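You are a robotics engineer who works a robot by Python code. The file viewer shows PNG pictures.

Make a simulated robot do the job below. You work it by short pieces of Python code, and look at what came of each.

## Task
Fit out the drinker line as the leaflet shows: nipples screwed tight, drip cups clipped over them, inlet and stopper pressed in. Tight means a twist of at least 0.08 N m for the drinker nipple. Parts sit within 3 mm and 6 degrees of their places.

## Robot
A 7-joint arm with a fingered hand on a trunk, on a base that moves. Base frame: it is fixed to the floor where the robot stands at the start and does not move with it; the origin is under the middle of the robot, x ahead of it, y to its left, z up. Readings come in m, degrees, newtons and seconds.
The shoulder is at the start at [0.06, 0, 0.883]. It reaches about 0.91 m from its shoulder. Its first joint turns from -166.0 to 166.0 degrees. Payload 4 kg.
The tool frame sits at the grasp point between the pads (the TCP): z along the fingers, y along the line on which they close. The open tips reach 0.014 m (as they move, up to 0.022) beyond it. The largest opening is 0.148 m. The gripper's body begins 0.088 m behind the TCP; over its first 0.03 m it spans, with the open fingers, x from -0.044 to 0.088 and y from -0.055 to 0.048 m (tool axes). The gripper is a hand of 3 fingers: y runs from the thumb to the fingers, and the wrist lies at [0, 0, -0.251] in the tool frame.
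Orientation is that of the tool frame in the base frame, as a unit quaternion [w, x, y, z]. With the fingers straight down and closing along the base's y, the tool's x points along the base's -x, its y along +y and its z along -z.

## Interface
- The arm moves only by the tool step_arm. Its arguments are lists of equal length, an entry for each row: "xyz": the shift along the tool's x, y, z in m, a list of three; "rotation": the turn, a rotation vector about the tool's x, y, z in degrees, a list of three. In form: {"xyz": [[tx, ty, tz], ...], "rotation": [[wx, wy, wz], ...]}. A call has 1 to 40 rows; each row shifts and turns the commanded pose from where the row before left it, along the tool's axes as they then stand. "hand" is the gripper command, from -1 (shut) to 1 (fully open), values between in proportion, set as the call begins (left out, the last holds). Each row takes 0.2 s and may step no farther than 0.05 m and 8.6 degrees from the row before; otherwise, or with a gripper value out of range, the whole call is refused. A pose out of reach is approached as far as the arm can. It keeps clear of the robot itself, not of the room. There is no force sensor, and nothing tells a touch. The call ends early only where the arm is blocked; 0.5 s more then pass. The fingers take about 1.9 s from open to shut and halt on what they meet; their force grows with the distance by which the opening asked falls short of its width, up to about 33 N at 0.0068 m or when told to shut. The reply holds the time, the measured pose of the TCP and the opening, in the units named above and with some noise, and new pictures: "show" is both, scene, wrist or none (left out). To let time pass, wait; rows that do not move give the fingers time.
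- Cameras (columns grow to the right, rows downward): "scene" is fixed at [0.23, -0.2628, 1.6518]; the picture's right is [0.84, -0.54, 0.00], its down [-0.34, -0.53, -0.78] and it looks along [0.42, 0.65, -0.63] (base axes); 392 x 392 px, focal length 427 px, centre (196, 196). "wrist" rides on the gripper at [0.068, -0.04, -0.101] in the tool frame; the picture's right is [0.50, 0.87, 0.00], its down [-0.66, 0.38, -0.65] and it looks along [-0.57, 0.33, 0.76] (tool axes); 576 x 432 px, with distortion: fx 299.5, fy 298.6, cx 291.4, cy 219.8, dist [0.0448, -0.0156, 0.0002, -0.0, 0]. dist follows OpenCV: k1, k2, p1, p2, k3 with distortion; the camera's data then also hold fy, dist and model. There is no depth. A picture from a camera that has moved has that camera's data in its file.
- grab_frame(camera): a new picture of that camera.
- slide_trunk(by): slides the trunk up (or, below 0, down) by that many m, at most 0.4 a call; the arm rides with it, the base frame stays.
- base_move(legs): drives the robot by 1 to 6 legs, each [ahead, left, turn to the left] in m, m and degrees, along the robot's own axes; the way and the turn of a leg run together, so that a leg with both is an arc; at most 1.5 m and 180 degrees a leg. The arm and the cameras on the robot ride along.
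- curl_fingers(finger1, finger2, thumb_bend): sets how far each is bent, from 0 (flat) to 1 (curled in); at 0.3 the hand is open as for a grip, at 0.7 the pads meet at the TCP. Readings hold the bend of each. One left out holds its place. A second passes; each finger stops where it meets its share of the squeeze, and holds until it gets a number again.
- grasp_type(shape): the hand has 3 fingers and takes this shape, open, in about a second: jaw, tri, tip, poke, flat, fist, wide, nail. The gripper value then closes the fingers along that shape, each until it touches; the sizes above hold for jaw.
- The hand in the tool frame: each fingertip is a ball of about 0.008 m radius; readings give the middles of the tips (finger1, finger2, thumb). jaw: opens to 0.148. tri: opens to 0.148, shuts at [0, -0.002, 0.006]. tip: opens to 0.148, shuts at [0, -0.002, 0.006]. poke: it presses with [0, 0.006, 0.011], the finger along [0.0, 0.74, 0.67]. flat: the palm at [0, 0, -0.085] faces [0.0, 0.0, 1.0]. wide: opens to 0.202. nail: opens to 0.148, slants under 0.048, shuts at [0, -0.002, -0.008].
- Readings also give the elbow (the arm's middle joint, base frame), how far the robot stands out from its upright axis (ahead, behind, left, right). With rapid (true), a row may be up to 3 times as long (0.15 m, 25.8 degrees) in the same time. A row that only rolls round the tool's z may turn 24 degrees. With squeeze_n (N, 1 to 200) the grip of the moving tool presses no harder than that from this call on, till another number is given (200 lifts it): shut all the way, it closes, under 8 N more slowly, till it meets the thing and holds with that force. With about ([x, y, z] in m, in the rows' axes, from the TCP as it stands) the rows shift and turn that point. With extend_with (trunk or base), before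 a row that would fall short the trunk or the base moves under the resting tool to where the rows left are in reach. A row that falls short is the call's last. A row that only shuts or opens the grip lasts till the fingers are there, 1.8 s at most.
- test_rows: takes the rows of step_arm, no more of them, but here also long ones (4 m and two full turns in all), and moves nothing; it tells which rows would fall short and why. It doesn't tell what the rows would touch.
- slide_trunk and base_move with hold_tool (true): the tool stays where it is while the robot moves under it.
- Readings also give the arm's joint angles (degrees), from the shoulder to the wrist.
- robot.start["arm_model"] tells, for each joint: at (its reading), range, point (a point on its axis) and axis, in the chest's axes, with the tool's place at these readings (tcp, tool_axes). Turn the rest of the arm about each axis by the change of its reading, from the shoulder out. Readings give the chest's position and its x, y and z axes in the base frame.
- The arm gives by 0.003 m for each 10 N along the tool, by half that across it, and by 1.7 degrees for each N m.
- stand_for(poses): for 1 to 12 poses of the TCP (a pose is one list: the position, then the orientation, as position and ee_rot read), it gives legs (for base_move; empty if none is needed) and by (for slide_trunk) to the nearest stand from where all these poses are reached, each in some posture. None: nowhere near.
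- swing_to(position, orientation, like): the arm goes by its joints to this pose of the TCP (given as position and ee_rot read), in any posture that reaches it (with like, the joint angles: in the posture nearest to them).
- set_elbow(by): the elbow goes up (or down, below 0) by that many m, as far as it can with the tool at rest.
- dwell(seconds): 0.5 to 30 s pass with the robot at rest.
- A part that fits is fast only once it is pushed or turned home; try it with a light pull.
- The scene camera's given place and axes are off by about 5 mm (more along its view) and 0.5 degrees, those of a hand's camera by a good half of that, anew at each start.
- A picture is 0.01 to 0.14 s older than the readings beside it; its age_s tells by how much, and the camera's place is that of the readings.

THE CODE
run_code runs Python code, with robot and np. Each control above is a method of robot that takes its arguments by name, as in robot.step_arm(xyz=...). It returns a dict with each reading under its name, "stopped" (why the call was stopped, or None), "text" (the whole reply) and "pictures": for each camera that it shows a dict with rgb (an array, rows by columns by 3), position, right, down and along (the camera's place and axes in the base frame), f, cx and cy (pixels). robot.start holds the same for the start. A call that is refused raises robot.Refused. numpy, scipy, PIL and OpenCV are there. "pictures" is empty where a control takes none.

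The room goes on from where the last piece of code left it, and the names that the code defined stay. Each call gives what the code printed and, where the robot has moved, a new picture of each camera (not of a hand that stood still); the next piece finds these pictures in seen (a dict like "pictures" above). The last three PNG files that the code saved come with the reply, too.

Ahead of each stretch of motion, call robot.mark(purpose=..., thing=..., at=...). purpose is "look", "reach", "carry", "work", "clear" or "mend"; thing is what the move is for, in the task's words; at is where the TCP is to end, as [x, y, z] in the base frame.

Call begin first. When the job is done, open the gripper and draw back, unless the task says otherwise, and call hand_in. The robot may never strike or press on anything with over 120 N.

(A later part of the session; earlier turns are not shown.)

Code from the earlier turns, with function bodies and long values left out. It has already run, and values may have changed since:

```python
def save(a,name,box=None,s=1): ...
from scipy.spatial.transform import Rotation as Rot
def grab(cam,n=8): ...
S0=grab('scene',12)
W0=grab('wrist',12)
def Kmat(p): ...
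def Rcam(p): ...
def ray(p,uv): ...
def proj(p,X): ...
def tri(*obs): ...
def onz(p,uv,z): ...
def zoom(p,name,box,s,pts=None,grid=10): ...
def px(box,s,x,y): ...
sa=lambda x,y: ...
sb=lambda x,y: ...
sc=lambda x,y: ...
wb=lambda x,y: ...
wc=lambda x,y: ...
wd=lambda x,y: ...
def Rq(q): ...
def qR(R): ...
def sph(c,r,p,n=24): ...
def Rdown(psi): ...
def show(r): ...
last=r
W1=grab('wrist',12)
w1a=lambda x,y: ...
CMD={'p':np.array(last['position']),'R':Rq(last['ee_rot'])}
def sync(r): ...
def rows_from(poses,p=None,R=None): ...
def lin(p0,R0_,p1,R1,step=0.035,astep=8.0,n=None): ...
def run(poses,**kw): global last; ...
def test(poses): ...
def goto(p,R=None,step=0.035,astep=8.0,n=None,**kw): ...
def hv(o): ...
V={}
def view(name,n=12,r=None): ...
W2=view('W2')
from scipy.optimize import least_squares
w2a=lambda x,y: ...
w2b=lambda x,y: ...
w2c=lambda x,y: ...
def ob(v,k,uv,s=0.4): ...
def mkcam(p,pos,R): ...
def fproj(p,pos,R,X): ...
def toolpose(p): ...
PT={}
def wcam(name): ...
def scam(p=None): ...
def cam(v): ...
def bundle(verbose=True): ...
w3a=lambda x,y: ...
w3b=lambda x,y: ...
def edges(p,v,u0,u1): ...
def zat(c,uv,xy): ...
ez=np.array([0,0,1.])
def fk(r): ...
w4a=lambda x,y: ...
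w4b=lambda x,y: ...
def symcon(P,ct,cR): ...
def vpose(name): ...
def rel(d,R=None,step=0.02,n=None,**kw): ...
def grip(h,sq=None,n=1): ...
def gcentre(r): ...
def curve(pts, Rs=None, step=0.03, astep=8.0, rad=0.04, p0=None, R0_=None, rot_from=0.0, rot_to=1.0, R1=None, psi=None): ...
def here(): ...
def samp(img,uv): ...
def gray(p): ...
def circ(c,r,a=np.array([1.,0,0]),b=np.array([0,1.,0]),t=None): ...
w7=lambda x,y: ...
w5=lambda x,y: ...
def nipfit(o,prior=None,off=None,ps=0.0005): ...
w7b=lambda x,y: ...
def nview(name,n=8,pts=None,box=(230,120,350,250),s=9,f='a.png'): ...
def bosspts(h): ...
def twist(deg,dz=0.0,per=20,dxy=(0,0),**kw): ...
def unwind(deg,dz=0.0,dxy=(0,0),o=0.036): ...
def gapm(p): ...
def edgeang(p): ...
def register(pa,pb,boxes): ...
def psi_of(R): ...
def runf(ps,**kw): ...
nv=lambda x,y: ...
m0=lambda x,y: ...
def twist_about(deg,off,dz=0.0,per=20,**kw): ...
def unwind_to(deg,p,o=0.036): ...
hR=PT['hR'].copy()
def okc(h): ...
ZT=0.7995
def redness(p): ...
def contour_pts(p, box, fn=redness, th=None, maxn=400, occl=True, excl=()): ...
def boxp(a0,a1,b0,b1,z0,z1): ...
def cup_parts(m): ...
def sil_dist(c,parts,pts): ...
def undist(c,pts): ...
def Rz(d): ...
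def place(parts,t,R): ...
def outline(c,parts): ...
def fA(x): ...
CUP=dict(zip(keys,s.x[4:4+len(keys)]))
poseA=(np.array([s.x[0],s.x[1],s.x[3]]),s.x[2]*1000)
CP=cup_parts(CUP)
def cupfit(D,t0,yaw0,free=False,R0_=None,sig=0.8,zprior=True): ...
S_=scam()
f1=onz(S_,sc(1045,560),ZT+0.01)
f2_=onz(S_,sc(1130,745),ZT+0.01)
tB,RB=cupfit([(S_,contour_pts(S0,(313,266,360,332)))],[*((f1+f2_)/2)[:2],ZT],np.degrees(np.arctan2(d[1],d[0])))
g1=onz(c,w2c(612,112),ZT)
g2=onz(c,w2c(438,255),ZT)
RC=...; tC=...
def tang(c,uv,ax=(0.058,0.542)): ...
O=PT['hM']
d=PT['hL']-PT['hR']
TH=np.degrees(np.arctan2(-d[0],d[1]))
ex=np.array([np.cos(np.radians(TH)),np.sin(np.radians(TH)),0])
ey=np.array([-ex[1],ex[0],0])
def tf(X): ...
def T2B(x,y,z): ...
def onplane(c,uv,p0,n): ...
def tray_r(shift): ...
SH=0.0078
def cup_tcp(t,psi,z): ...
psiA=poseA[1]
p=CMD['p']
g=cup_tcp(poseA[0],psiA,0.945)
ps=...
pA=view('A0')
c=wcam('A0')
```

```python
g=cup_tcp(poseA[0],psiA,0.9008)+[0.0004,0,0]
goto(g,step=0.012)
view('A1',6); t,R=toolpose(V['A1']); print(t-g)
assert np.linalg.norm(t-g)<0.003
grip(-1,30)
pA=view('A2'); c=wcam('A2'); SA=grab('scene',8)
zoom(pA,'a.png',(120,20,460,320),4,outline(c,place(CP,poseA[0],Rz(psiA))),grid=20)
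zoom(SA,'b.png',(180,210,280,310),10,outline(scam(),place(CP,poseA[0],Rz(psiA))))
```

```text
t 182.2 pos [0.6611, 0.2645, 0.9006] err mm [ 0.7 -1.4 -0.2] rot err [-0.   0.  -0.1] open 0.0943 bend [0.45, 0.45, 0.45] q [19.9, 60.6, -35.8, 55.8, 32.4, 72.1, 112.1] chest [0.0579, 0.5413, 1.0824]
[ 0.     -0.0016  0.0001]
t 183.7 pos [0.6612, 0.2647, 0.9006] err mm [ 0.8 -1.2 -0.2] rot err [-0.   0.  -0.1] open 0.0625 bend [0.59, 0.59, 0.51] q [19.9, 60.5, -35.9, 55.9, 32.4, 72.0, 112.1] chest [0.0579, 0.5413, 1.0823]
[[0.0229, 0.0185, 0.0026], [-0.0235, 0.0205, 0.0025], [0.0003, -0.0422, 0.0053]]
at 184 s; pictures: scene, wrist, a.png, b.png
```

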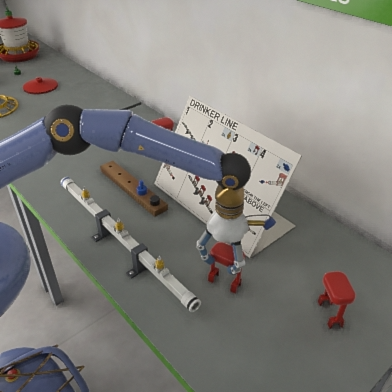

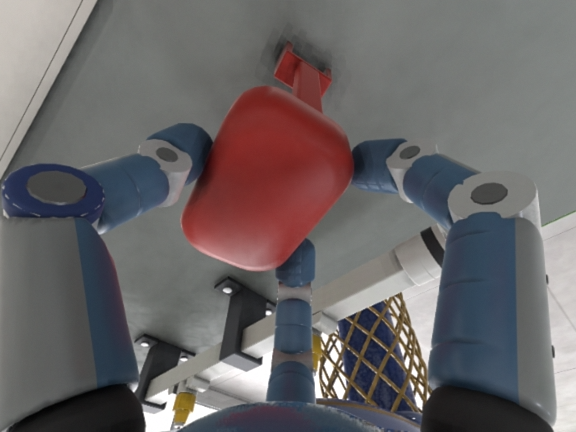

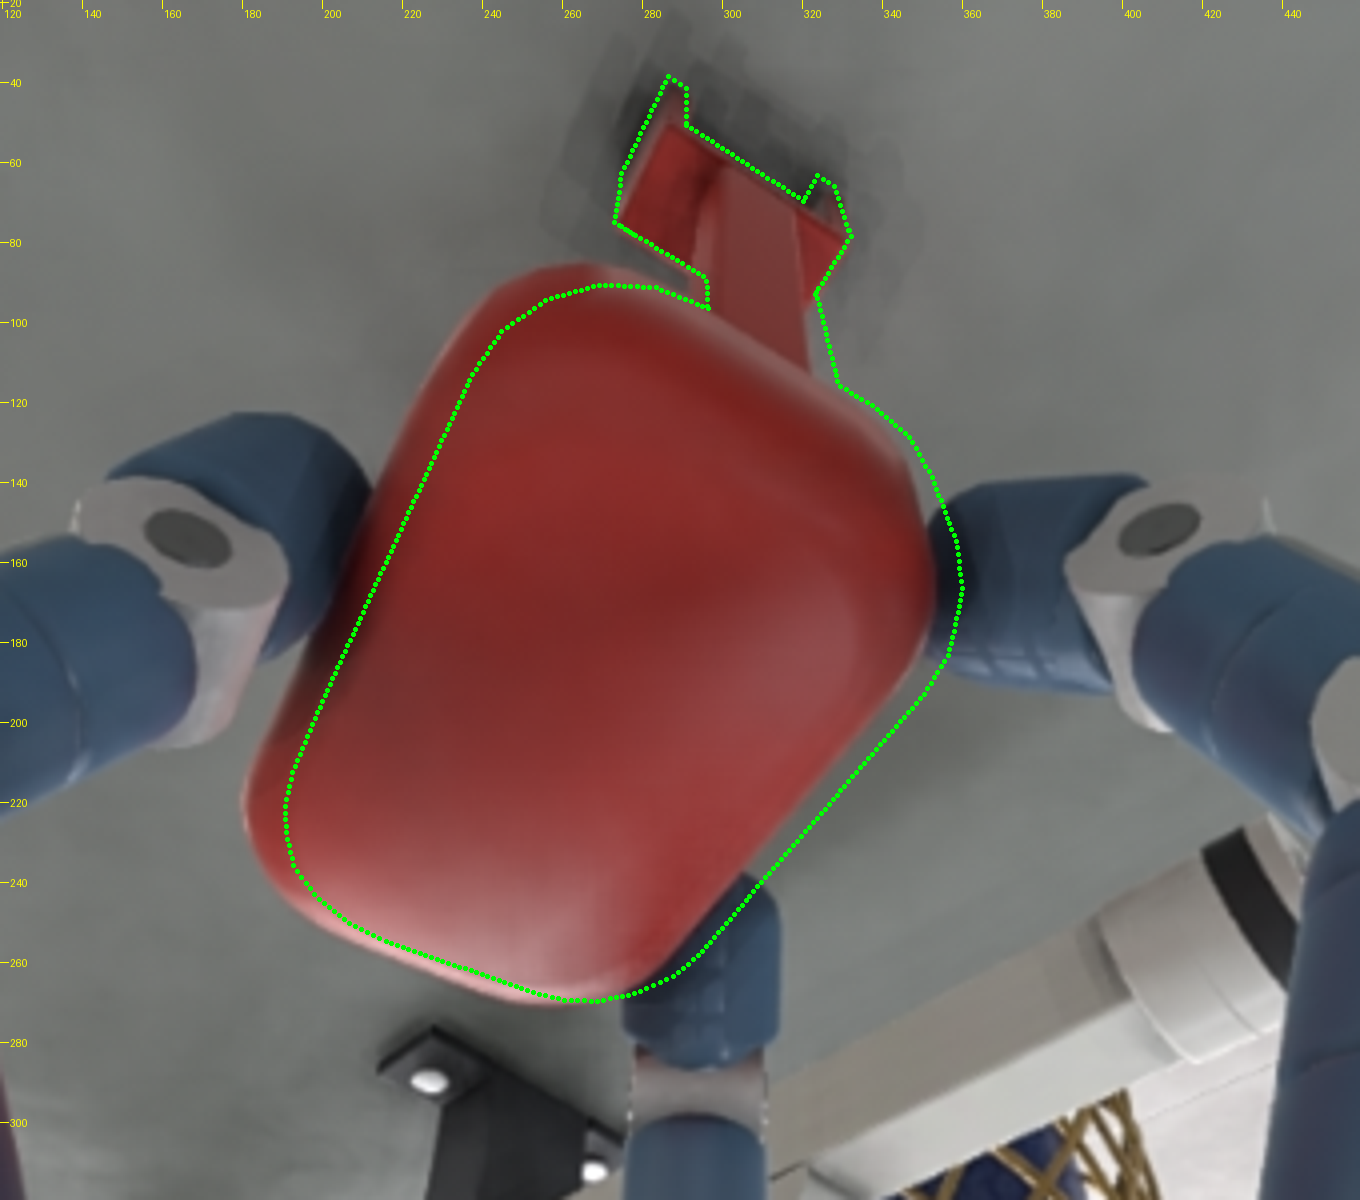

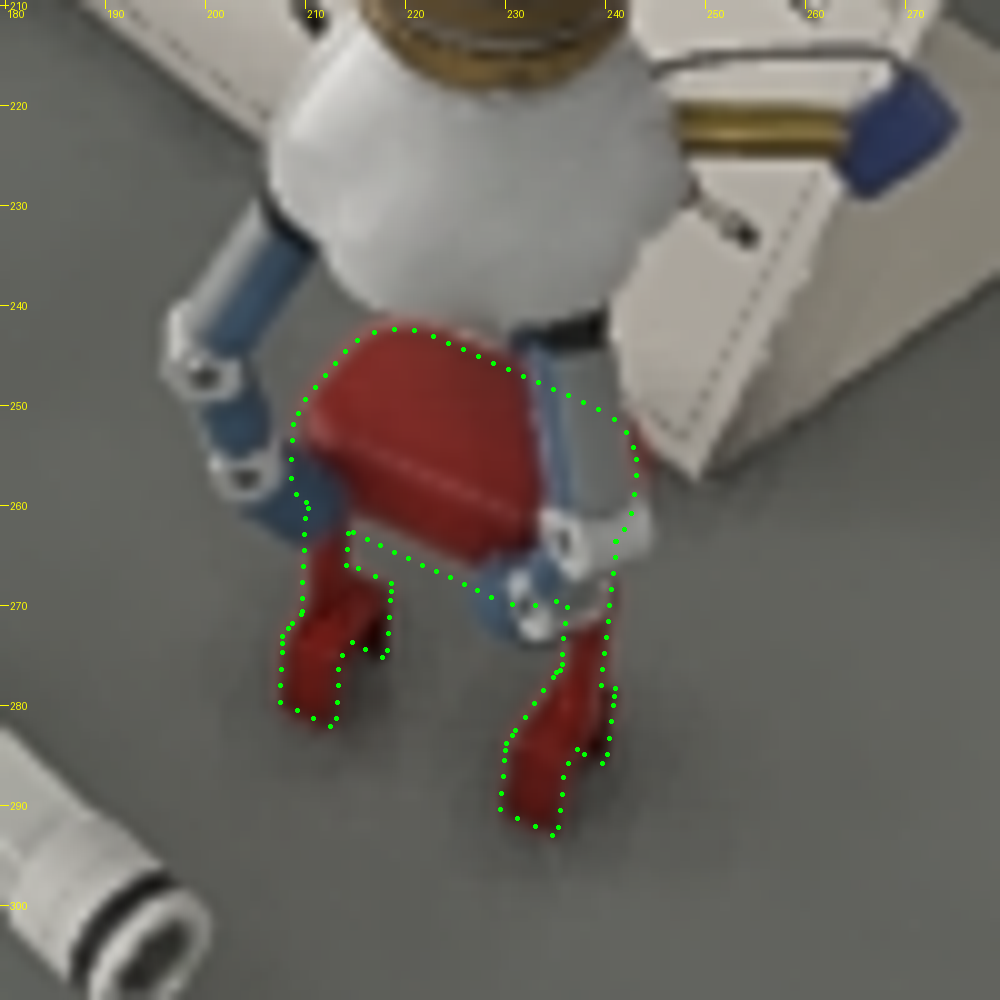

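```python
def held(name,init=None,scene=None,sbox=None,box=(150,20,400,300)):
    # the cup's pose in the tool frame
    c=wcam(name); t,R=vpose(name)
    if init is None: init=(np.array([0,-SH,0.1013]),np.diag([1.,-1,-1]))
    D=[(c,contour_pts(V[name],box,maxn=500))]
    if scene is not None: D.append((scam(),contour_pts(scene,sbox,maxn=200)))
    tt,RR=cupfit(D,t+R@init[0],0,free=True,R0_=R@init[1],sig=0.3)
    out=(R.T@(tt-t),R.T@RR); print(' in tool mm',np.round(out[0]*1e3,1),'rot',np.round(Rot.from_matrix(out[1]@np.diag([1.,-1,-1])).as_rotvec(degrees=True),1))
    return out,(tt,RR)
H,Wp=held('A2')
def tool_for(cup_t,cup_R,H):
    R=cup_R@H[1].T; return cup_t-R@H[0],R
def cupR_near(Rc):
    a=Rz(TH+90); b=Rz(TH-90); return a if np.trace(a.T@Rc)>np.trace(b.T@Rc) else b
RcT=cupR_near(Wp[1]); ZSEAT=0.870-CUP['zb0']
pt_,Rt_=tool_for(np.array([PT['hM'][0],PT['hM'][1],0.892]),RcT,H); print(pt_,psi_of(Rt_),Rt_[:,2])
robot.mark(purpose='carry',thing='drip cup',at=[pt_[0],pt_[1],0.95])
here(); p=CMD['p']
ps=curve([[p[0]-0.003,p[1]+0.002,1.0],pt_+ex*0.05+[0,0,0.035],pt_+[0,0,0.02]],rad=[0.06,0.04],rot_from=0.15,rot_to=0.95,R1=Rt_,step=0.025)
test(ps)
Hs=[(q+Q@H[0]) for q,Q in ps]; print(np.round([tf(h) for h in Hs],3))
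```

```text
cup [0.6663 0.2694 0.801 ] yaw -65.0 up [0.0429 0.0128 0.999 ] med res 0.41 [-0. -0.]
 in tool mm [-1.9 -7.4 99.9] rot [-2.5 -0.3  0.3]
[0.4891 0.5046 0.9915] 98.7403287896293 [ 0.0439  0.0006 -0.999 ]
every row is in reach
fingertips at the last pose, as now bent (base frame): [[0.473, 0.48, 1.008], [0.465, 0.525, 1.006], [0.53, 0.512, 1.006]]
[[ 0.129 -0.26   0.812]
 [ 0.129 -0.259  0.83 ]
 [ 0.128 -0.259  0.854]
 [ 0.126 -0.253  0.877]
 [ 0.121 -0.237  0.895]
 [ 0.115 -0.215  0.904]
 [ 0.108 -0.192  0.907]
 [ 0.101 -0.169  0.909]
 [ 0.094 -0.146  0.912]
 [ 0.087 -0.123  0.914]
 [ 0.08  -0.1    0.916]
 [ 0.073 -0.077  0.919]
 [ 0.066 -0.055  0.921]
 [ 0.059 -0.032  0.924]
 [ 0.048 -0.011  0.924]
 [ 0.027 -0.     0.92 ]
 [ 0.01   0.     0.915]
 [ 0.     0.     0.912]]
at 184 s; pictures: scene, wrist
```

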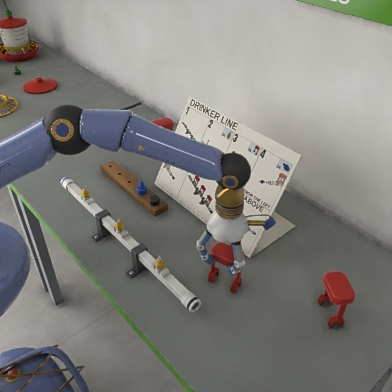

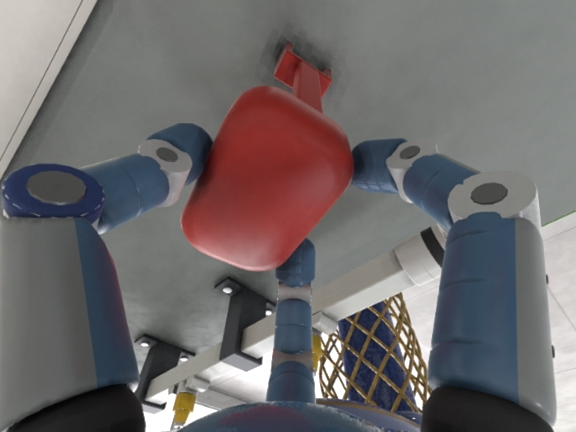

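```python
ps=curve([[p[0]-0.003,p[1]+0.002,1.005],pt_+ex*0.05+[0,0,0.035],pt_+[0,0,0.03],pt_],rad=[0.06,0.03,0.015],rot_from=0.15,rot_to=0.85,R1=Rt_,step=0.025)
run(ps); print(last['fingertips'])
pA=view('A3'); SA=grab('scene',8)
H,Wp=held('A3',H); print(tf(Wp[0]))
def pipe_pts(y0):
    out=[T2B(x,y0+y,0.870) for x in(-0.011,0.011) for y in np.arange(-0.07,0.0701,0.005)]
    return np.array(out)
c=wcam('A3')
zoom(pA,'a.png',(220,10,400,170),7,np.vstack([outline(c,place(CP,*Wp)),proj(c,pipe_pts(0))]),grid=20)
zoom(SA,'b.png',(80,160,170,260),10,outline(scam(),place(CP,*Wp)))
```

```text
t 187.9 pos [0.4874, 0.5046, 0.9902] err mm [-1.7 -0.  -1.3] rot err [-0.01  0.08  0.17] open 0.054 bend [0.7, 0.7, 0.51] q [-30.2, 12.4, -50.0, 119.4, 13.0, 50.9, 151.9] chest [0.0579, 0.5414, 1.0824]
[[0.006, 0.0184, -0.0022], [-0.0061, 0.0173, -0.0019], [0.0003, -0.0422, 0.0053]]
cup [0.4917 0.5043 0.8937] yaw -80.7 up [0.0836 0.034  0.9959] med res 0.58 [-0.  0.]
 in tool mm [ 0.2 -0.2 96.4] rot [-7.4  0.8 -0.3]
[-0.0092 -0.002   0.8937]
at 188 s; pictures: scene, wrist, a.png, b.png
```

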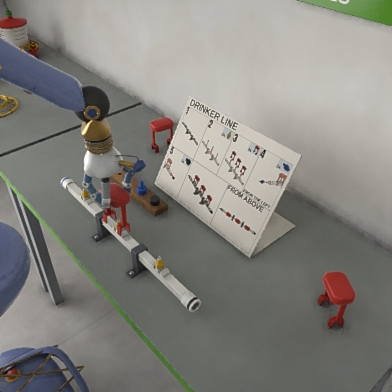

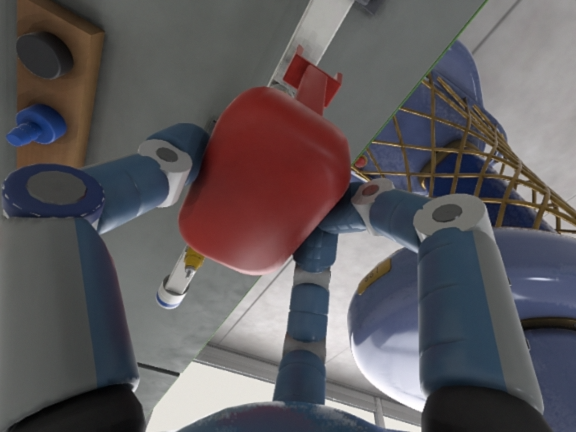

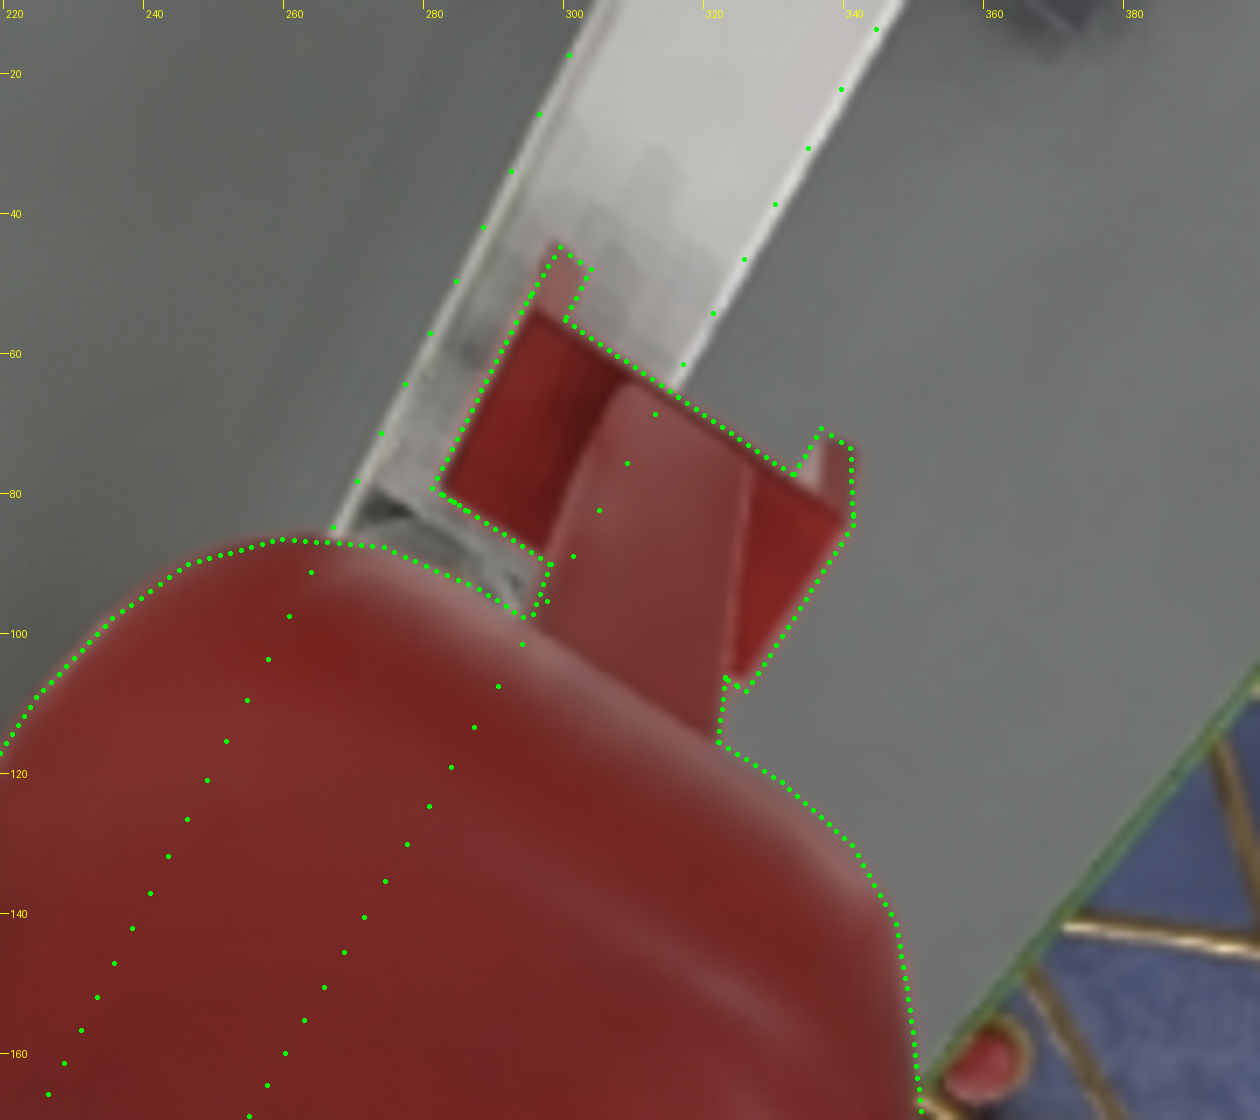

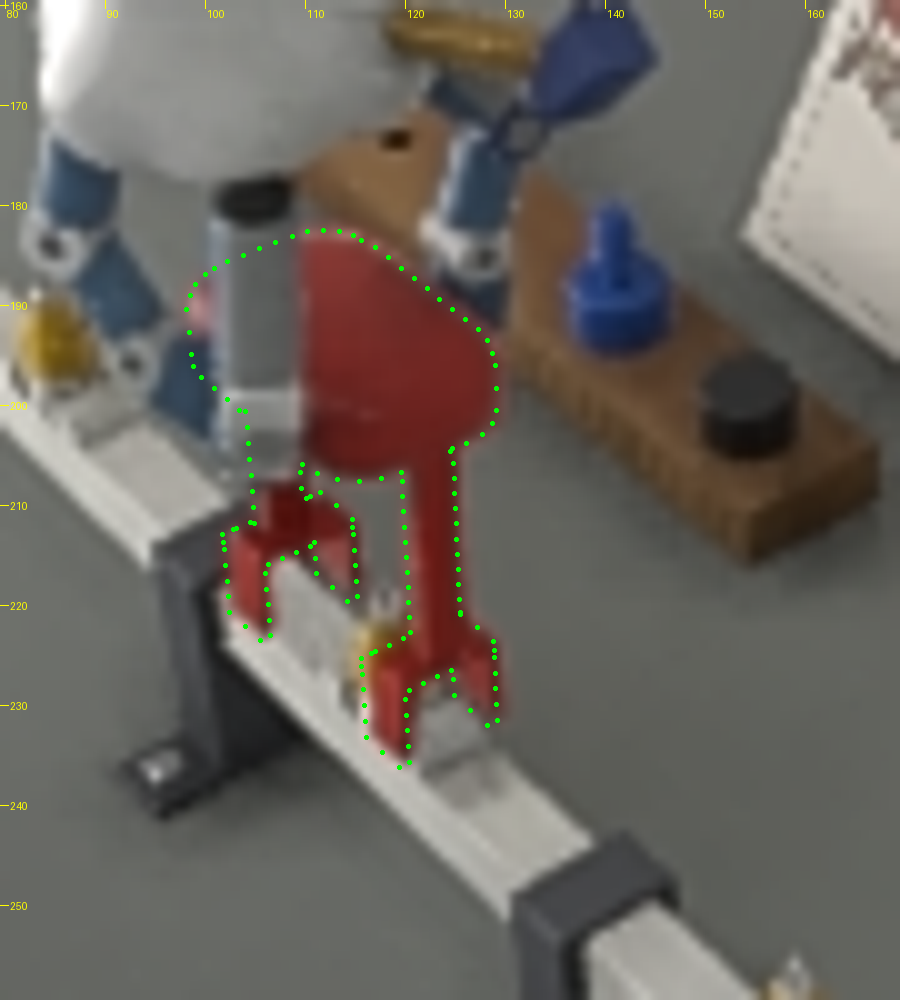

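```python
H,Wp=held('A3',H,scene=SA,sbox=(95,178,135,240))
print('tips in cup frame',np.round((np.array(last['fingertips'])-H[0])@H[1]*1e3,1))
def cup_move(name,H,target_t,frac=1.0):
    # commanded pose that takes the held cup to target_t, upright and along the pipe
    t,R=vpose(name); RcT=cupR_near(R@H[1]); pt_,Rt_=tool_for(np.array(target_t),RcT,H)
    return CMD['p']+(pt_-t),Rt_@R.T@CMD['R']
pn,Rn_=cup_move('A3',H,[PT['hM'][0],PT['hM'][1],0.880])
print(pn-CMD['p'])
goto(pn,Rn_,n=4); print(last['fingertips'])
pA=view('A4'); SA=grab('scene',8)
H,Wp=held('A4',H,scene=SA,sbox=(95,178,135,245)); print(tf(Wp[0]))
c=wcam('A4')
zoom(pA,'a.png',(220,10,400,170),7,np.vstack([outline(c,place(CP,*Wp)),proj(c,pipe_pts(0))]),grid=20)
zoom(SA,'b.png',(80,160,170,260),10,outline(scam(),place(CP,*Wp)))
```

```text
cup [0.4917 0.5043 0.8937] yaw -80.7 up [0.0835 0.0341 0.9959] med res 0.53 [-0.   0.  -0.3  0.3]
 in tool mm [ 0.2 -0.2 96.3] rot [-7.4  0.8 -0.3]
tips in cup frame [[  7.1 -31.2  95.2]
 [ -5.  -30.1  95.2]
 [  1.7  29.8  95.7]]
[ 0.0007  0.0003 -0.0145]
t 189.1 pos [0.4877, 0.5075, 0.9761] err mm [-2.1  2.6 -0.9] rot err [-0.32  0.05 -0.  ] open 0.0537 bend [0.7, 0.7, 0.51] q [-29.7, 10.2, -49.5, 124.9, 15.9, 42.5, 149.9] chest [0.0577, 0.5414, 1.0824]
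[[0.006, 0.0184, -0.0022], [-0.0061, 0.0173, -0.0019], [0.0003, -0.0422, 0.0053]]
cup [0.502  0.508  0.8794] yaw -82.0 up [-0.0076  0.0154  0.9999] med res 0.44 [ 0.  -5.1  0.3 -0. ]
 in tool mm [ 2.3 -1.5 97.7] rot [-7.1  1.4 -0.1]
[0.0015 0.0001 0.8794]
at 189 s; pictures: scene, wrist, a.png, b.png
```

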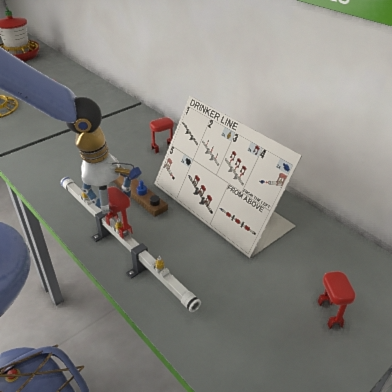

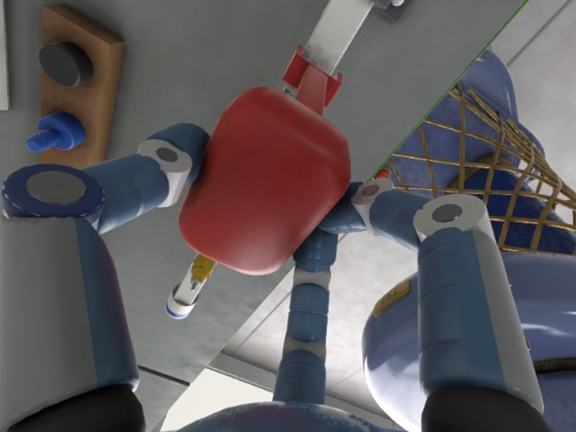

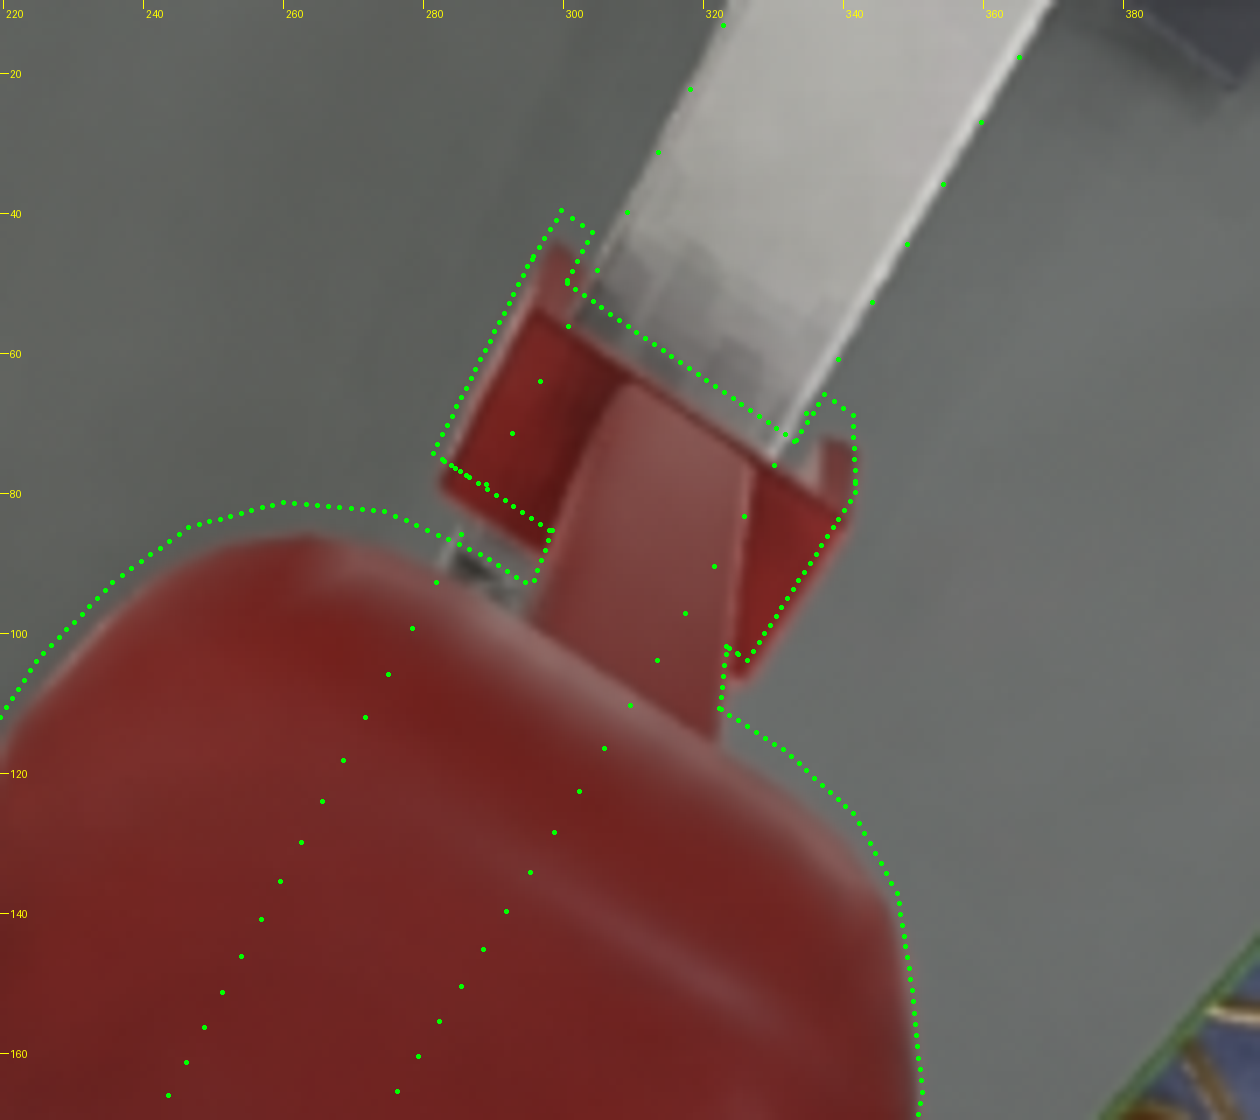

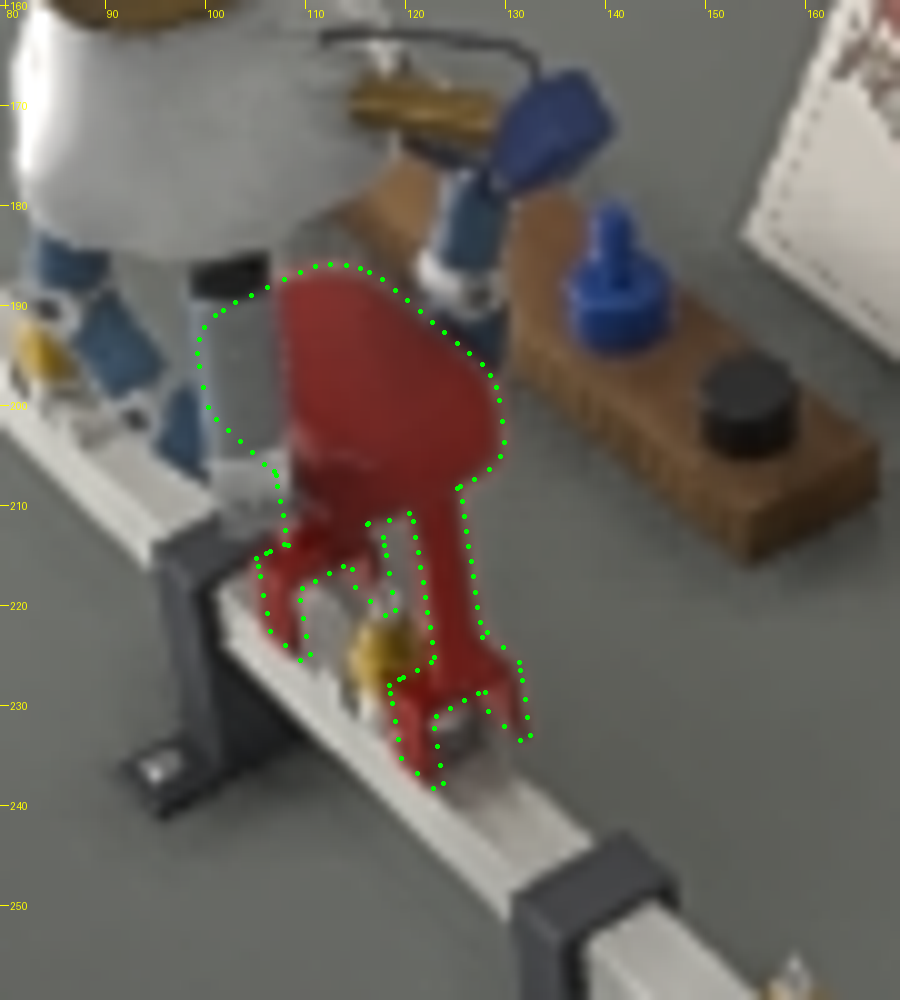

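```python
def rob(r,fs): return np.sign(r)*fs*np.sqrt(np.log1p((r/fs)**2))
def posefit(parts0,D,t0,R0_,free=True,sig=0.3,verbose=True,prior=None):
    C=[(c,undist(c,q)) for c,q in D]
    def pose(x): return np.array(t0)+x[:3],Rot.from_rotvec(x[3:6]*10).as_matrix()@R0_
    def f(x,fs):
        parts=place(parts0,*pose(x)); o=x[6:].reshape(-1,2)
        return np.concatenate([rob(sil_dist(c,parts,n+o[i]*2),fs) for i,(c,n) in enumerate(C)]+[o.ravel()*600/sig*3,[] if free else x[2:5]/0.00002,[] if prior is None else prior(*pose(x))])
    x=np.zeros(6+2*len(C))
    for fs in(5,0.7):
        s=least_squares(f,x,x_scale=1e-3,args=(fs,),max_nfev=40); x=s.x
    t,R=pose(x)
    if verbose: print('fit',t,'yaw %.1f'%np.degrees(np.arctan2(R[1,0],R[0,0])),'up',R[:,2],'med res %.2f'%np.median(np.abs(s.fun)),np.round(x[6:]*600,1))
    return t,R
def cupfit(D,t0,yaw0,free=False,R0_=None,sig=0.8): return posefit(CP,D,t0,Rz(yaw0) if R0_ is None else R0_,free,sig)
H,Wp=held('A4',H,scene=SA,sbox=(95,178,135,245)); print(tf(Wp[0]),[tf(Wp[0]+Wp[1]@[a,0,0]) for a in(-0.031,0.031)])
c=wcam('A4')
zoom(pA,'a.png',(220,10,400,170),7,np.vstack([outline(c,place(CP,*Wp)),proj(c,pipe_pts(0))]),grid=20)
```

```text
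fit [0.5003 0.5099 0.8808] yaw -81.8 up [-0.0016  0.0067  1.    ] med res 0.45 [ 0.  -0.  -0.1 -0.1]
 in tool mm [ 0.2 -0.3 96.2] rot [-7.4  0.9 -0.3]
[0.0002 0.0022 0.8808] [array([0.0003, 0.0332, 0.8805]), array([-0.    , -0.0288,  0.881 ])]
at 189 s; pictures: a.png
```

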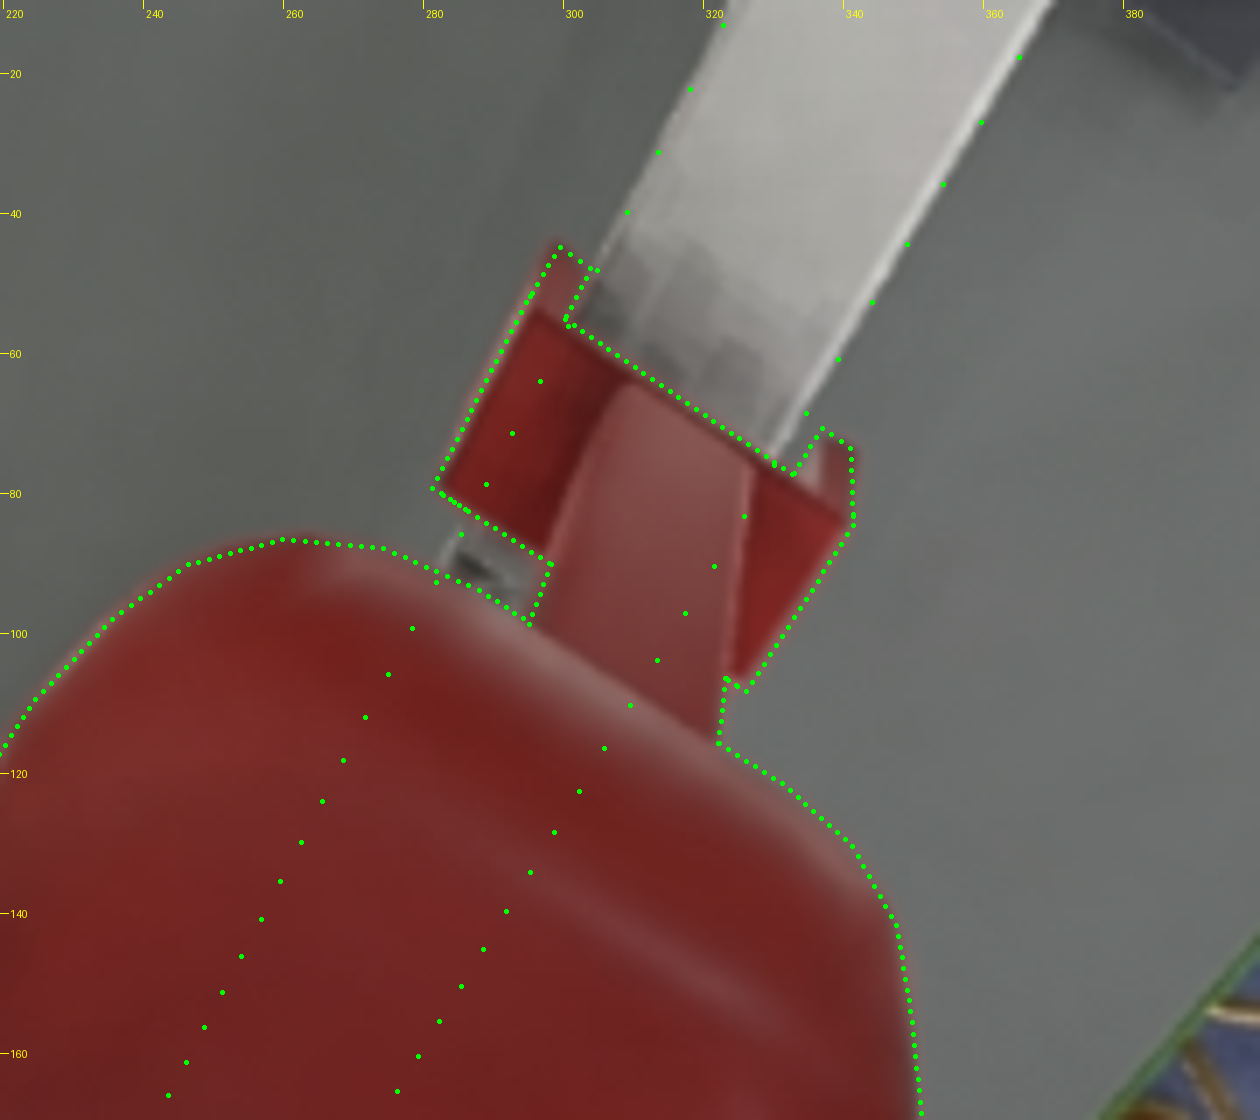

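```python
def cupcheck(name,y0,sbox,H0,f='a.png',sz=None):
    p=view(name); S=grab('scene',8); print(last['fingertips'])
    H,Wp=held(name,H0,scene=S,sbox=sbox); print('cup',tf(Wp[0])-[0,y0,0],'clips',[tf(Wp[0]+Wp[1]@[a,0,0])-[0,y0,0] for a in(-0.031,0.031)],'seat',ZSEAT)
    c=wcam(name); zoom(p,f,(220,10,400,170),6,np.vstack([outline(c,place(CP,*Wp)),proj(c,pipe_pts(y0))]),grid=20)
    zoom(S,'b.png',(sbox[0]-15,sbox[1]-10,sbox[2]+15,sbox[3]+10),10)
    return H,Wp
p=CMD['p']-ey*0.002
run([(p+[0,0,-z],CMD['R']) for z in (0.003,0.008,0.013,0.018)])
H,Wp=cupcheck('A5',0,(95,178,135,245),H)
```

```text
t 190.3 pos [0.4879, 0.5024, 0.9569] err mm [-2.2 -0.5 -2.1] rot err [-0.34  0.21  0.  ] open 0.0537 bend [0.7, 0.7, 0.51] q [-27.1, 12.9, -48.1, 126.0, 19.7, 40.1, 145.7] chest [0.0579, 0.5414, 1.0824]
[[0.006, 0.0184, -0.0022], [-0.0061, 0.0173, -0.0019], [0.0003, -0.0422, 0.0053]]
fit [0.5001 0.5044 0.8619] yaw -81.7 up [-0.0011  0.007   1.    ] med res 0.43 [-0.  -0.  -0.1 -0. ]
 in tool mm [ 0.3 -0.5 96.3] rot [-7.3  0.9 -0.3]
cup [-0.0009 -0.0032  0.8619] clips [array([-0.0008,  0.0278,  0.8617]), array([-0.0009, -0.0342,  0.8621])] seat 0.8473398887410428
at 190 s; pictures: scene, wrist, a.png, b.png
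```

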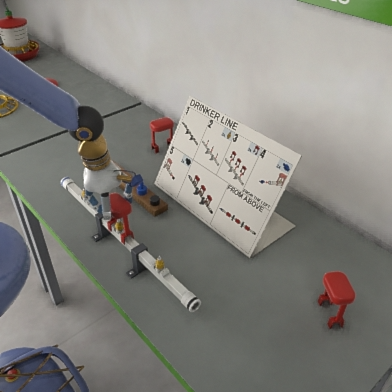

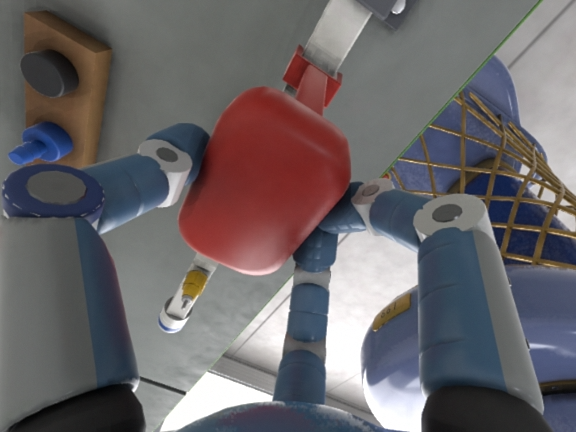

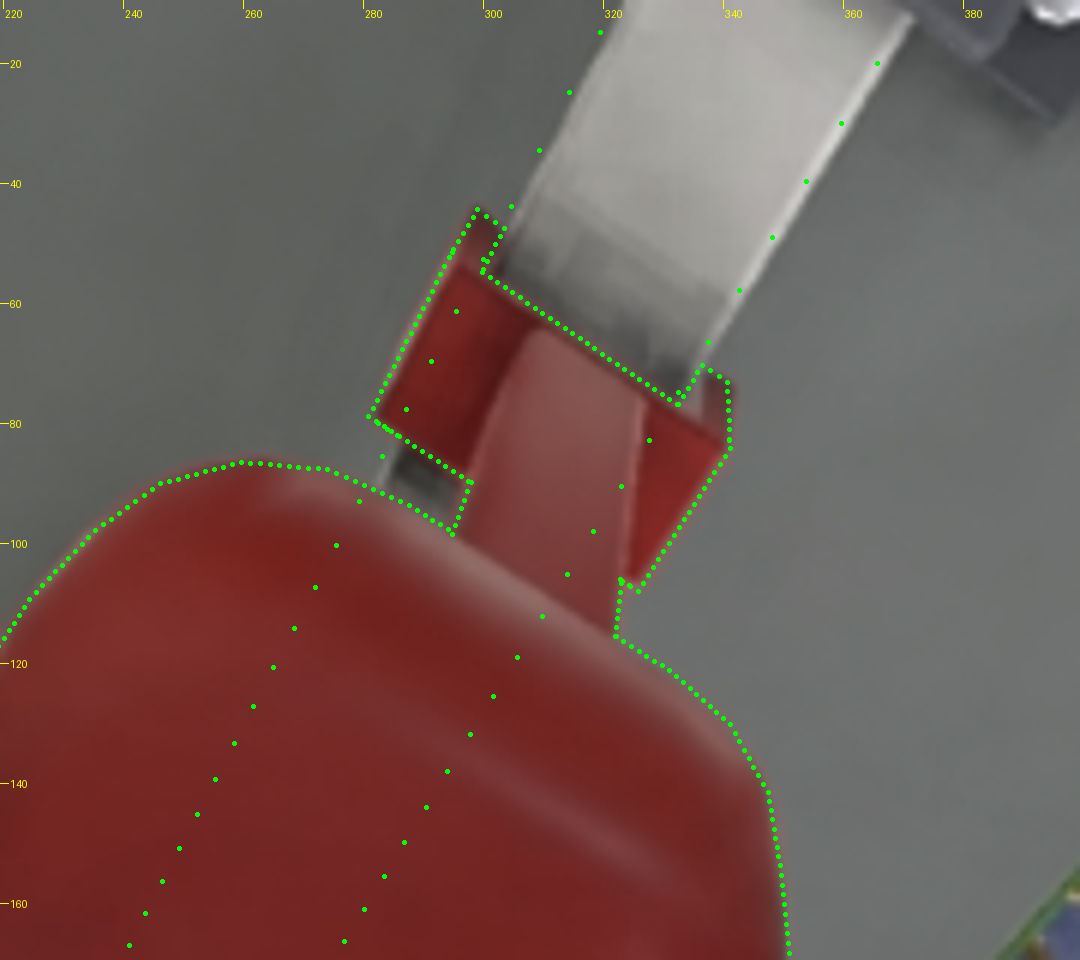

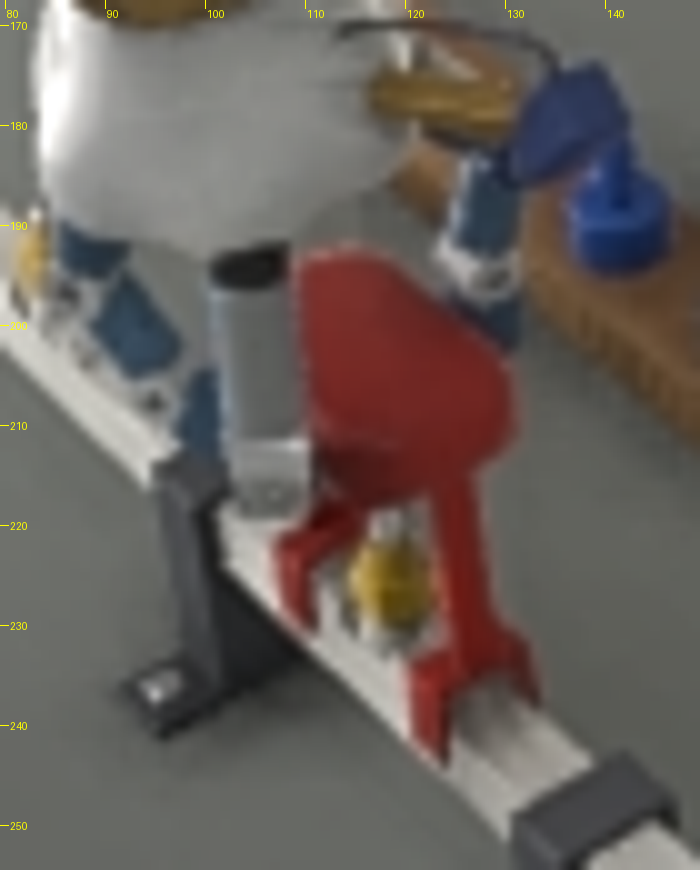

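```python
robot.mark(purpose='work',thing='drip cup',at=(CMD['p']+[0,0,-0.016]).tolist())
p=CMD['p']+ey*0.0027+ex*0.0003
run([(p+[0,0,-z],CMD['R']) for z in (0.001,0.004,0.007,0.010,0.013,0.015)])
H,Wp=cupcheck('A6',0,(95,178,135,250),H)
```

```text
t 191.8 pos [0.4877, 0.5047, 0.9444] err mm [-2.3 -0.9  0.4] rot err [-0.32  0.05 -0.  ] open 0.0537 bend [0.7, 0.7, 0.51] q [-25.8, 14.8, -46.6, 126.8, 22.5, 38.0, 143.6] chest [0.0573, 0.5404, 1.0827]
[[0.006, 0.0184, -0.0022], [-0.0061, 0.0173, -0.0019], [0.0003, -0.0422, 0.0053]]
fit [0.4999 0.5067 0.8495] yaw -81.5 up [ 0.0036 -0.      1.    ] med res 0.41 [-0.  -0.  -0.1 -0. ]
 in tool mm [-0.1  0.  95.9] rot [-7.6  0.4 -0.6]
cup [-0.0007 -0.0009  0.8495] clips [array([-0.0007,  0.0301,  0.8495]), array([-0.0007, -0.0319,  0.8494])] seat 0.8473398887410428
at 192 s; pictures: scene, wrist, a.png, b.png
```

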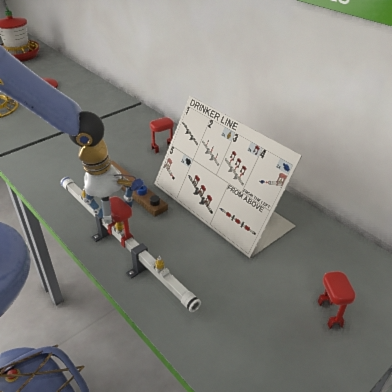

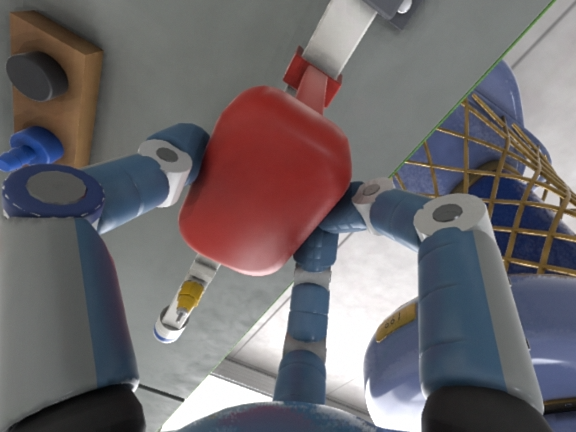

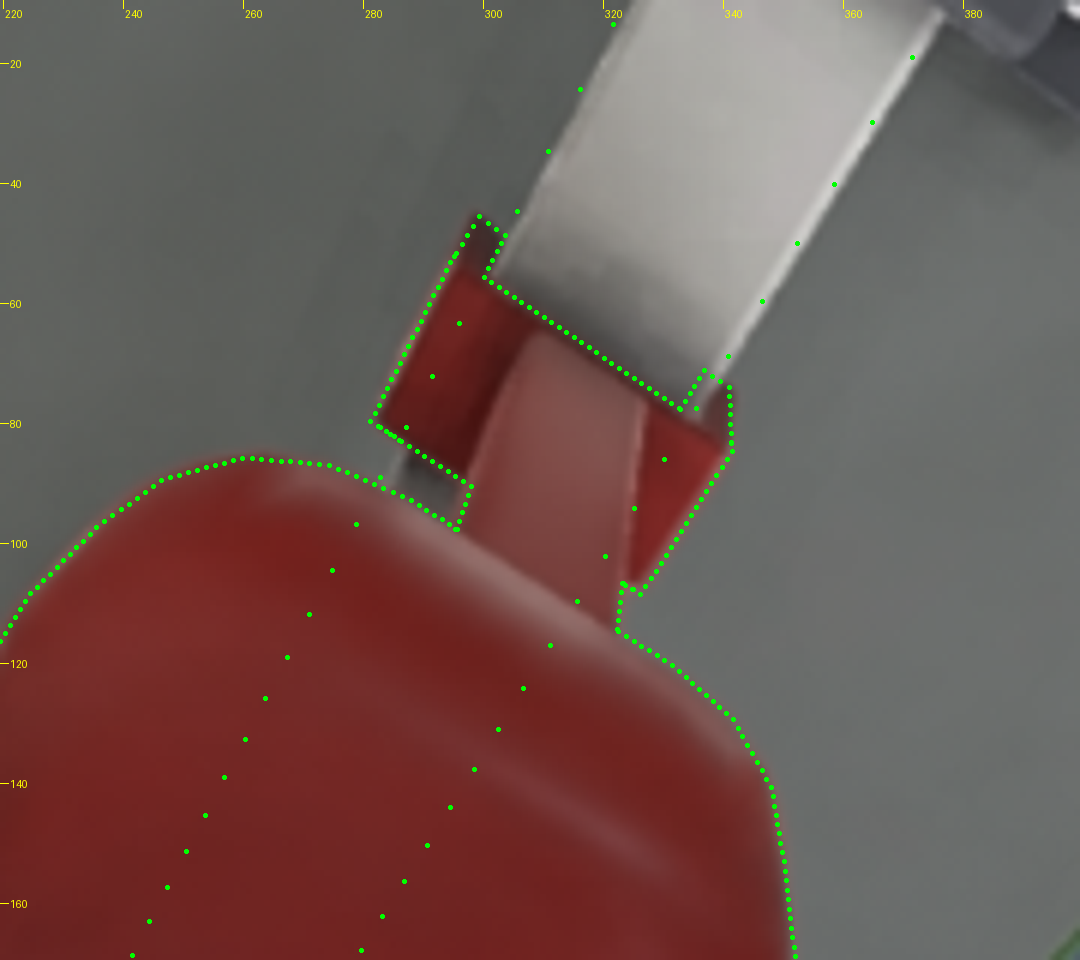

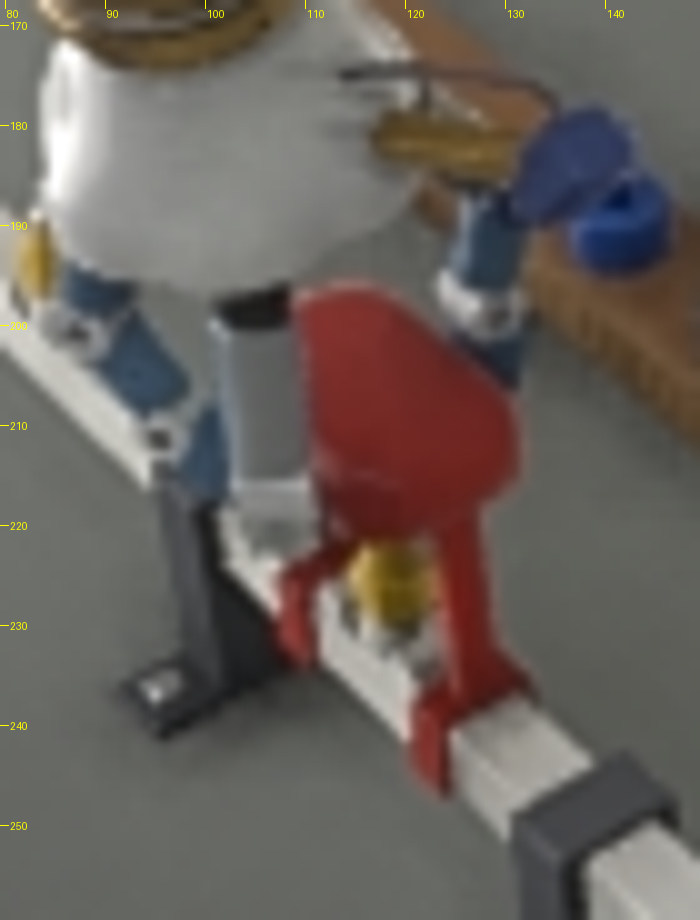

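```python
rel([0,0,-0.006],n=4)
H,Wp=cupcheck('A7',0,(95,178,135,250),H)
```

```text
t 192.7 pos [0.4886, 0.5042, 0.9438] err mm [-1.4 -1.4  5.8] rot err [-0.37 -0.37 -0.09] open 0.0542 bend [0.7, 0.7, 0.51] q [-25.5, 14.9, -46.4, 127.1, 23.0, 37.3, 143.1] chest [0.0565, 0.5413, 1.0827]
[[0.0058, 0.0186, -0.0029], [-0.0056, 0.0181, -0.003], [0.0003, -0.0422, 0.0053]]
fit [0.5006 0.5075 0.8496] yaw -81.5 up [ 0.0021 -0.0013  1.    ] med res 0.41 [ 0.  -0.  -0.  -0.1]
 in tool mm [-0.4  0.5 95. ] rot [-8.   0.2 -0.6]
cup [ 0.     -0.0003  0.8496] clips [array([0.    , 0.0307, 0.8497]), array([ 0.0001, -0.0313,  0.8496])] seat 0.8473398887410428
at 193 s; pictures: scene, wrist, a.png, b.png
```

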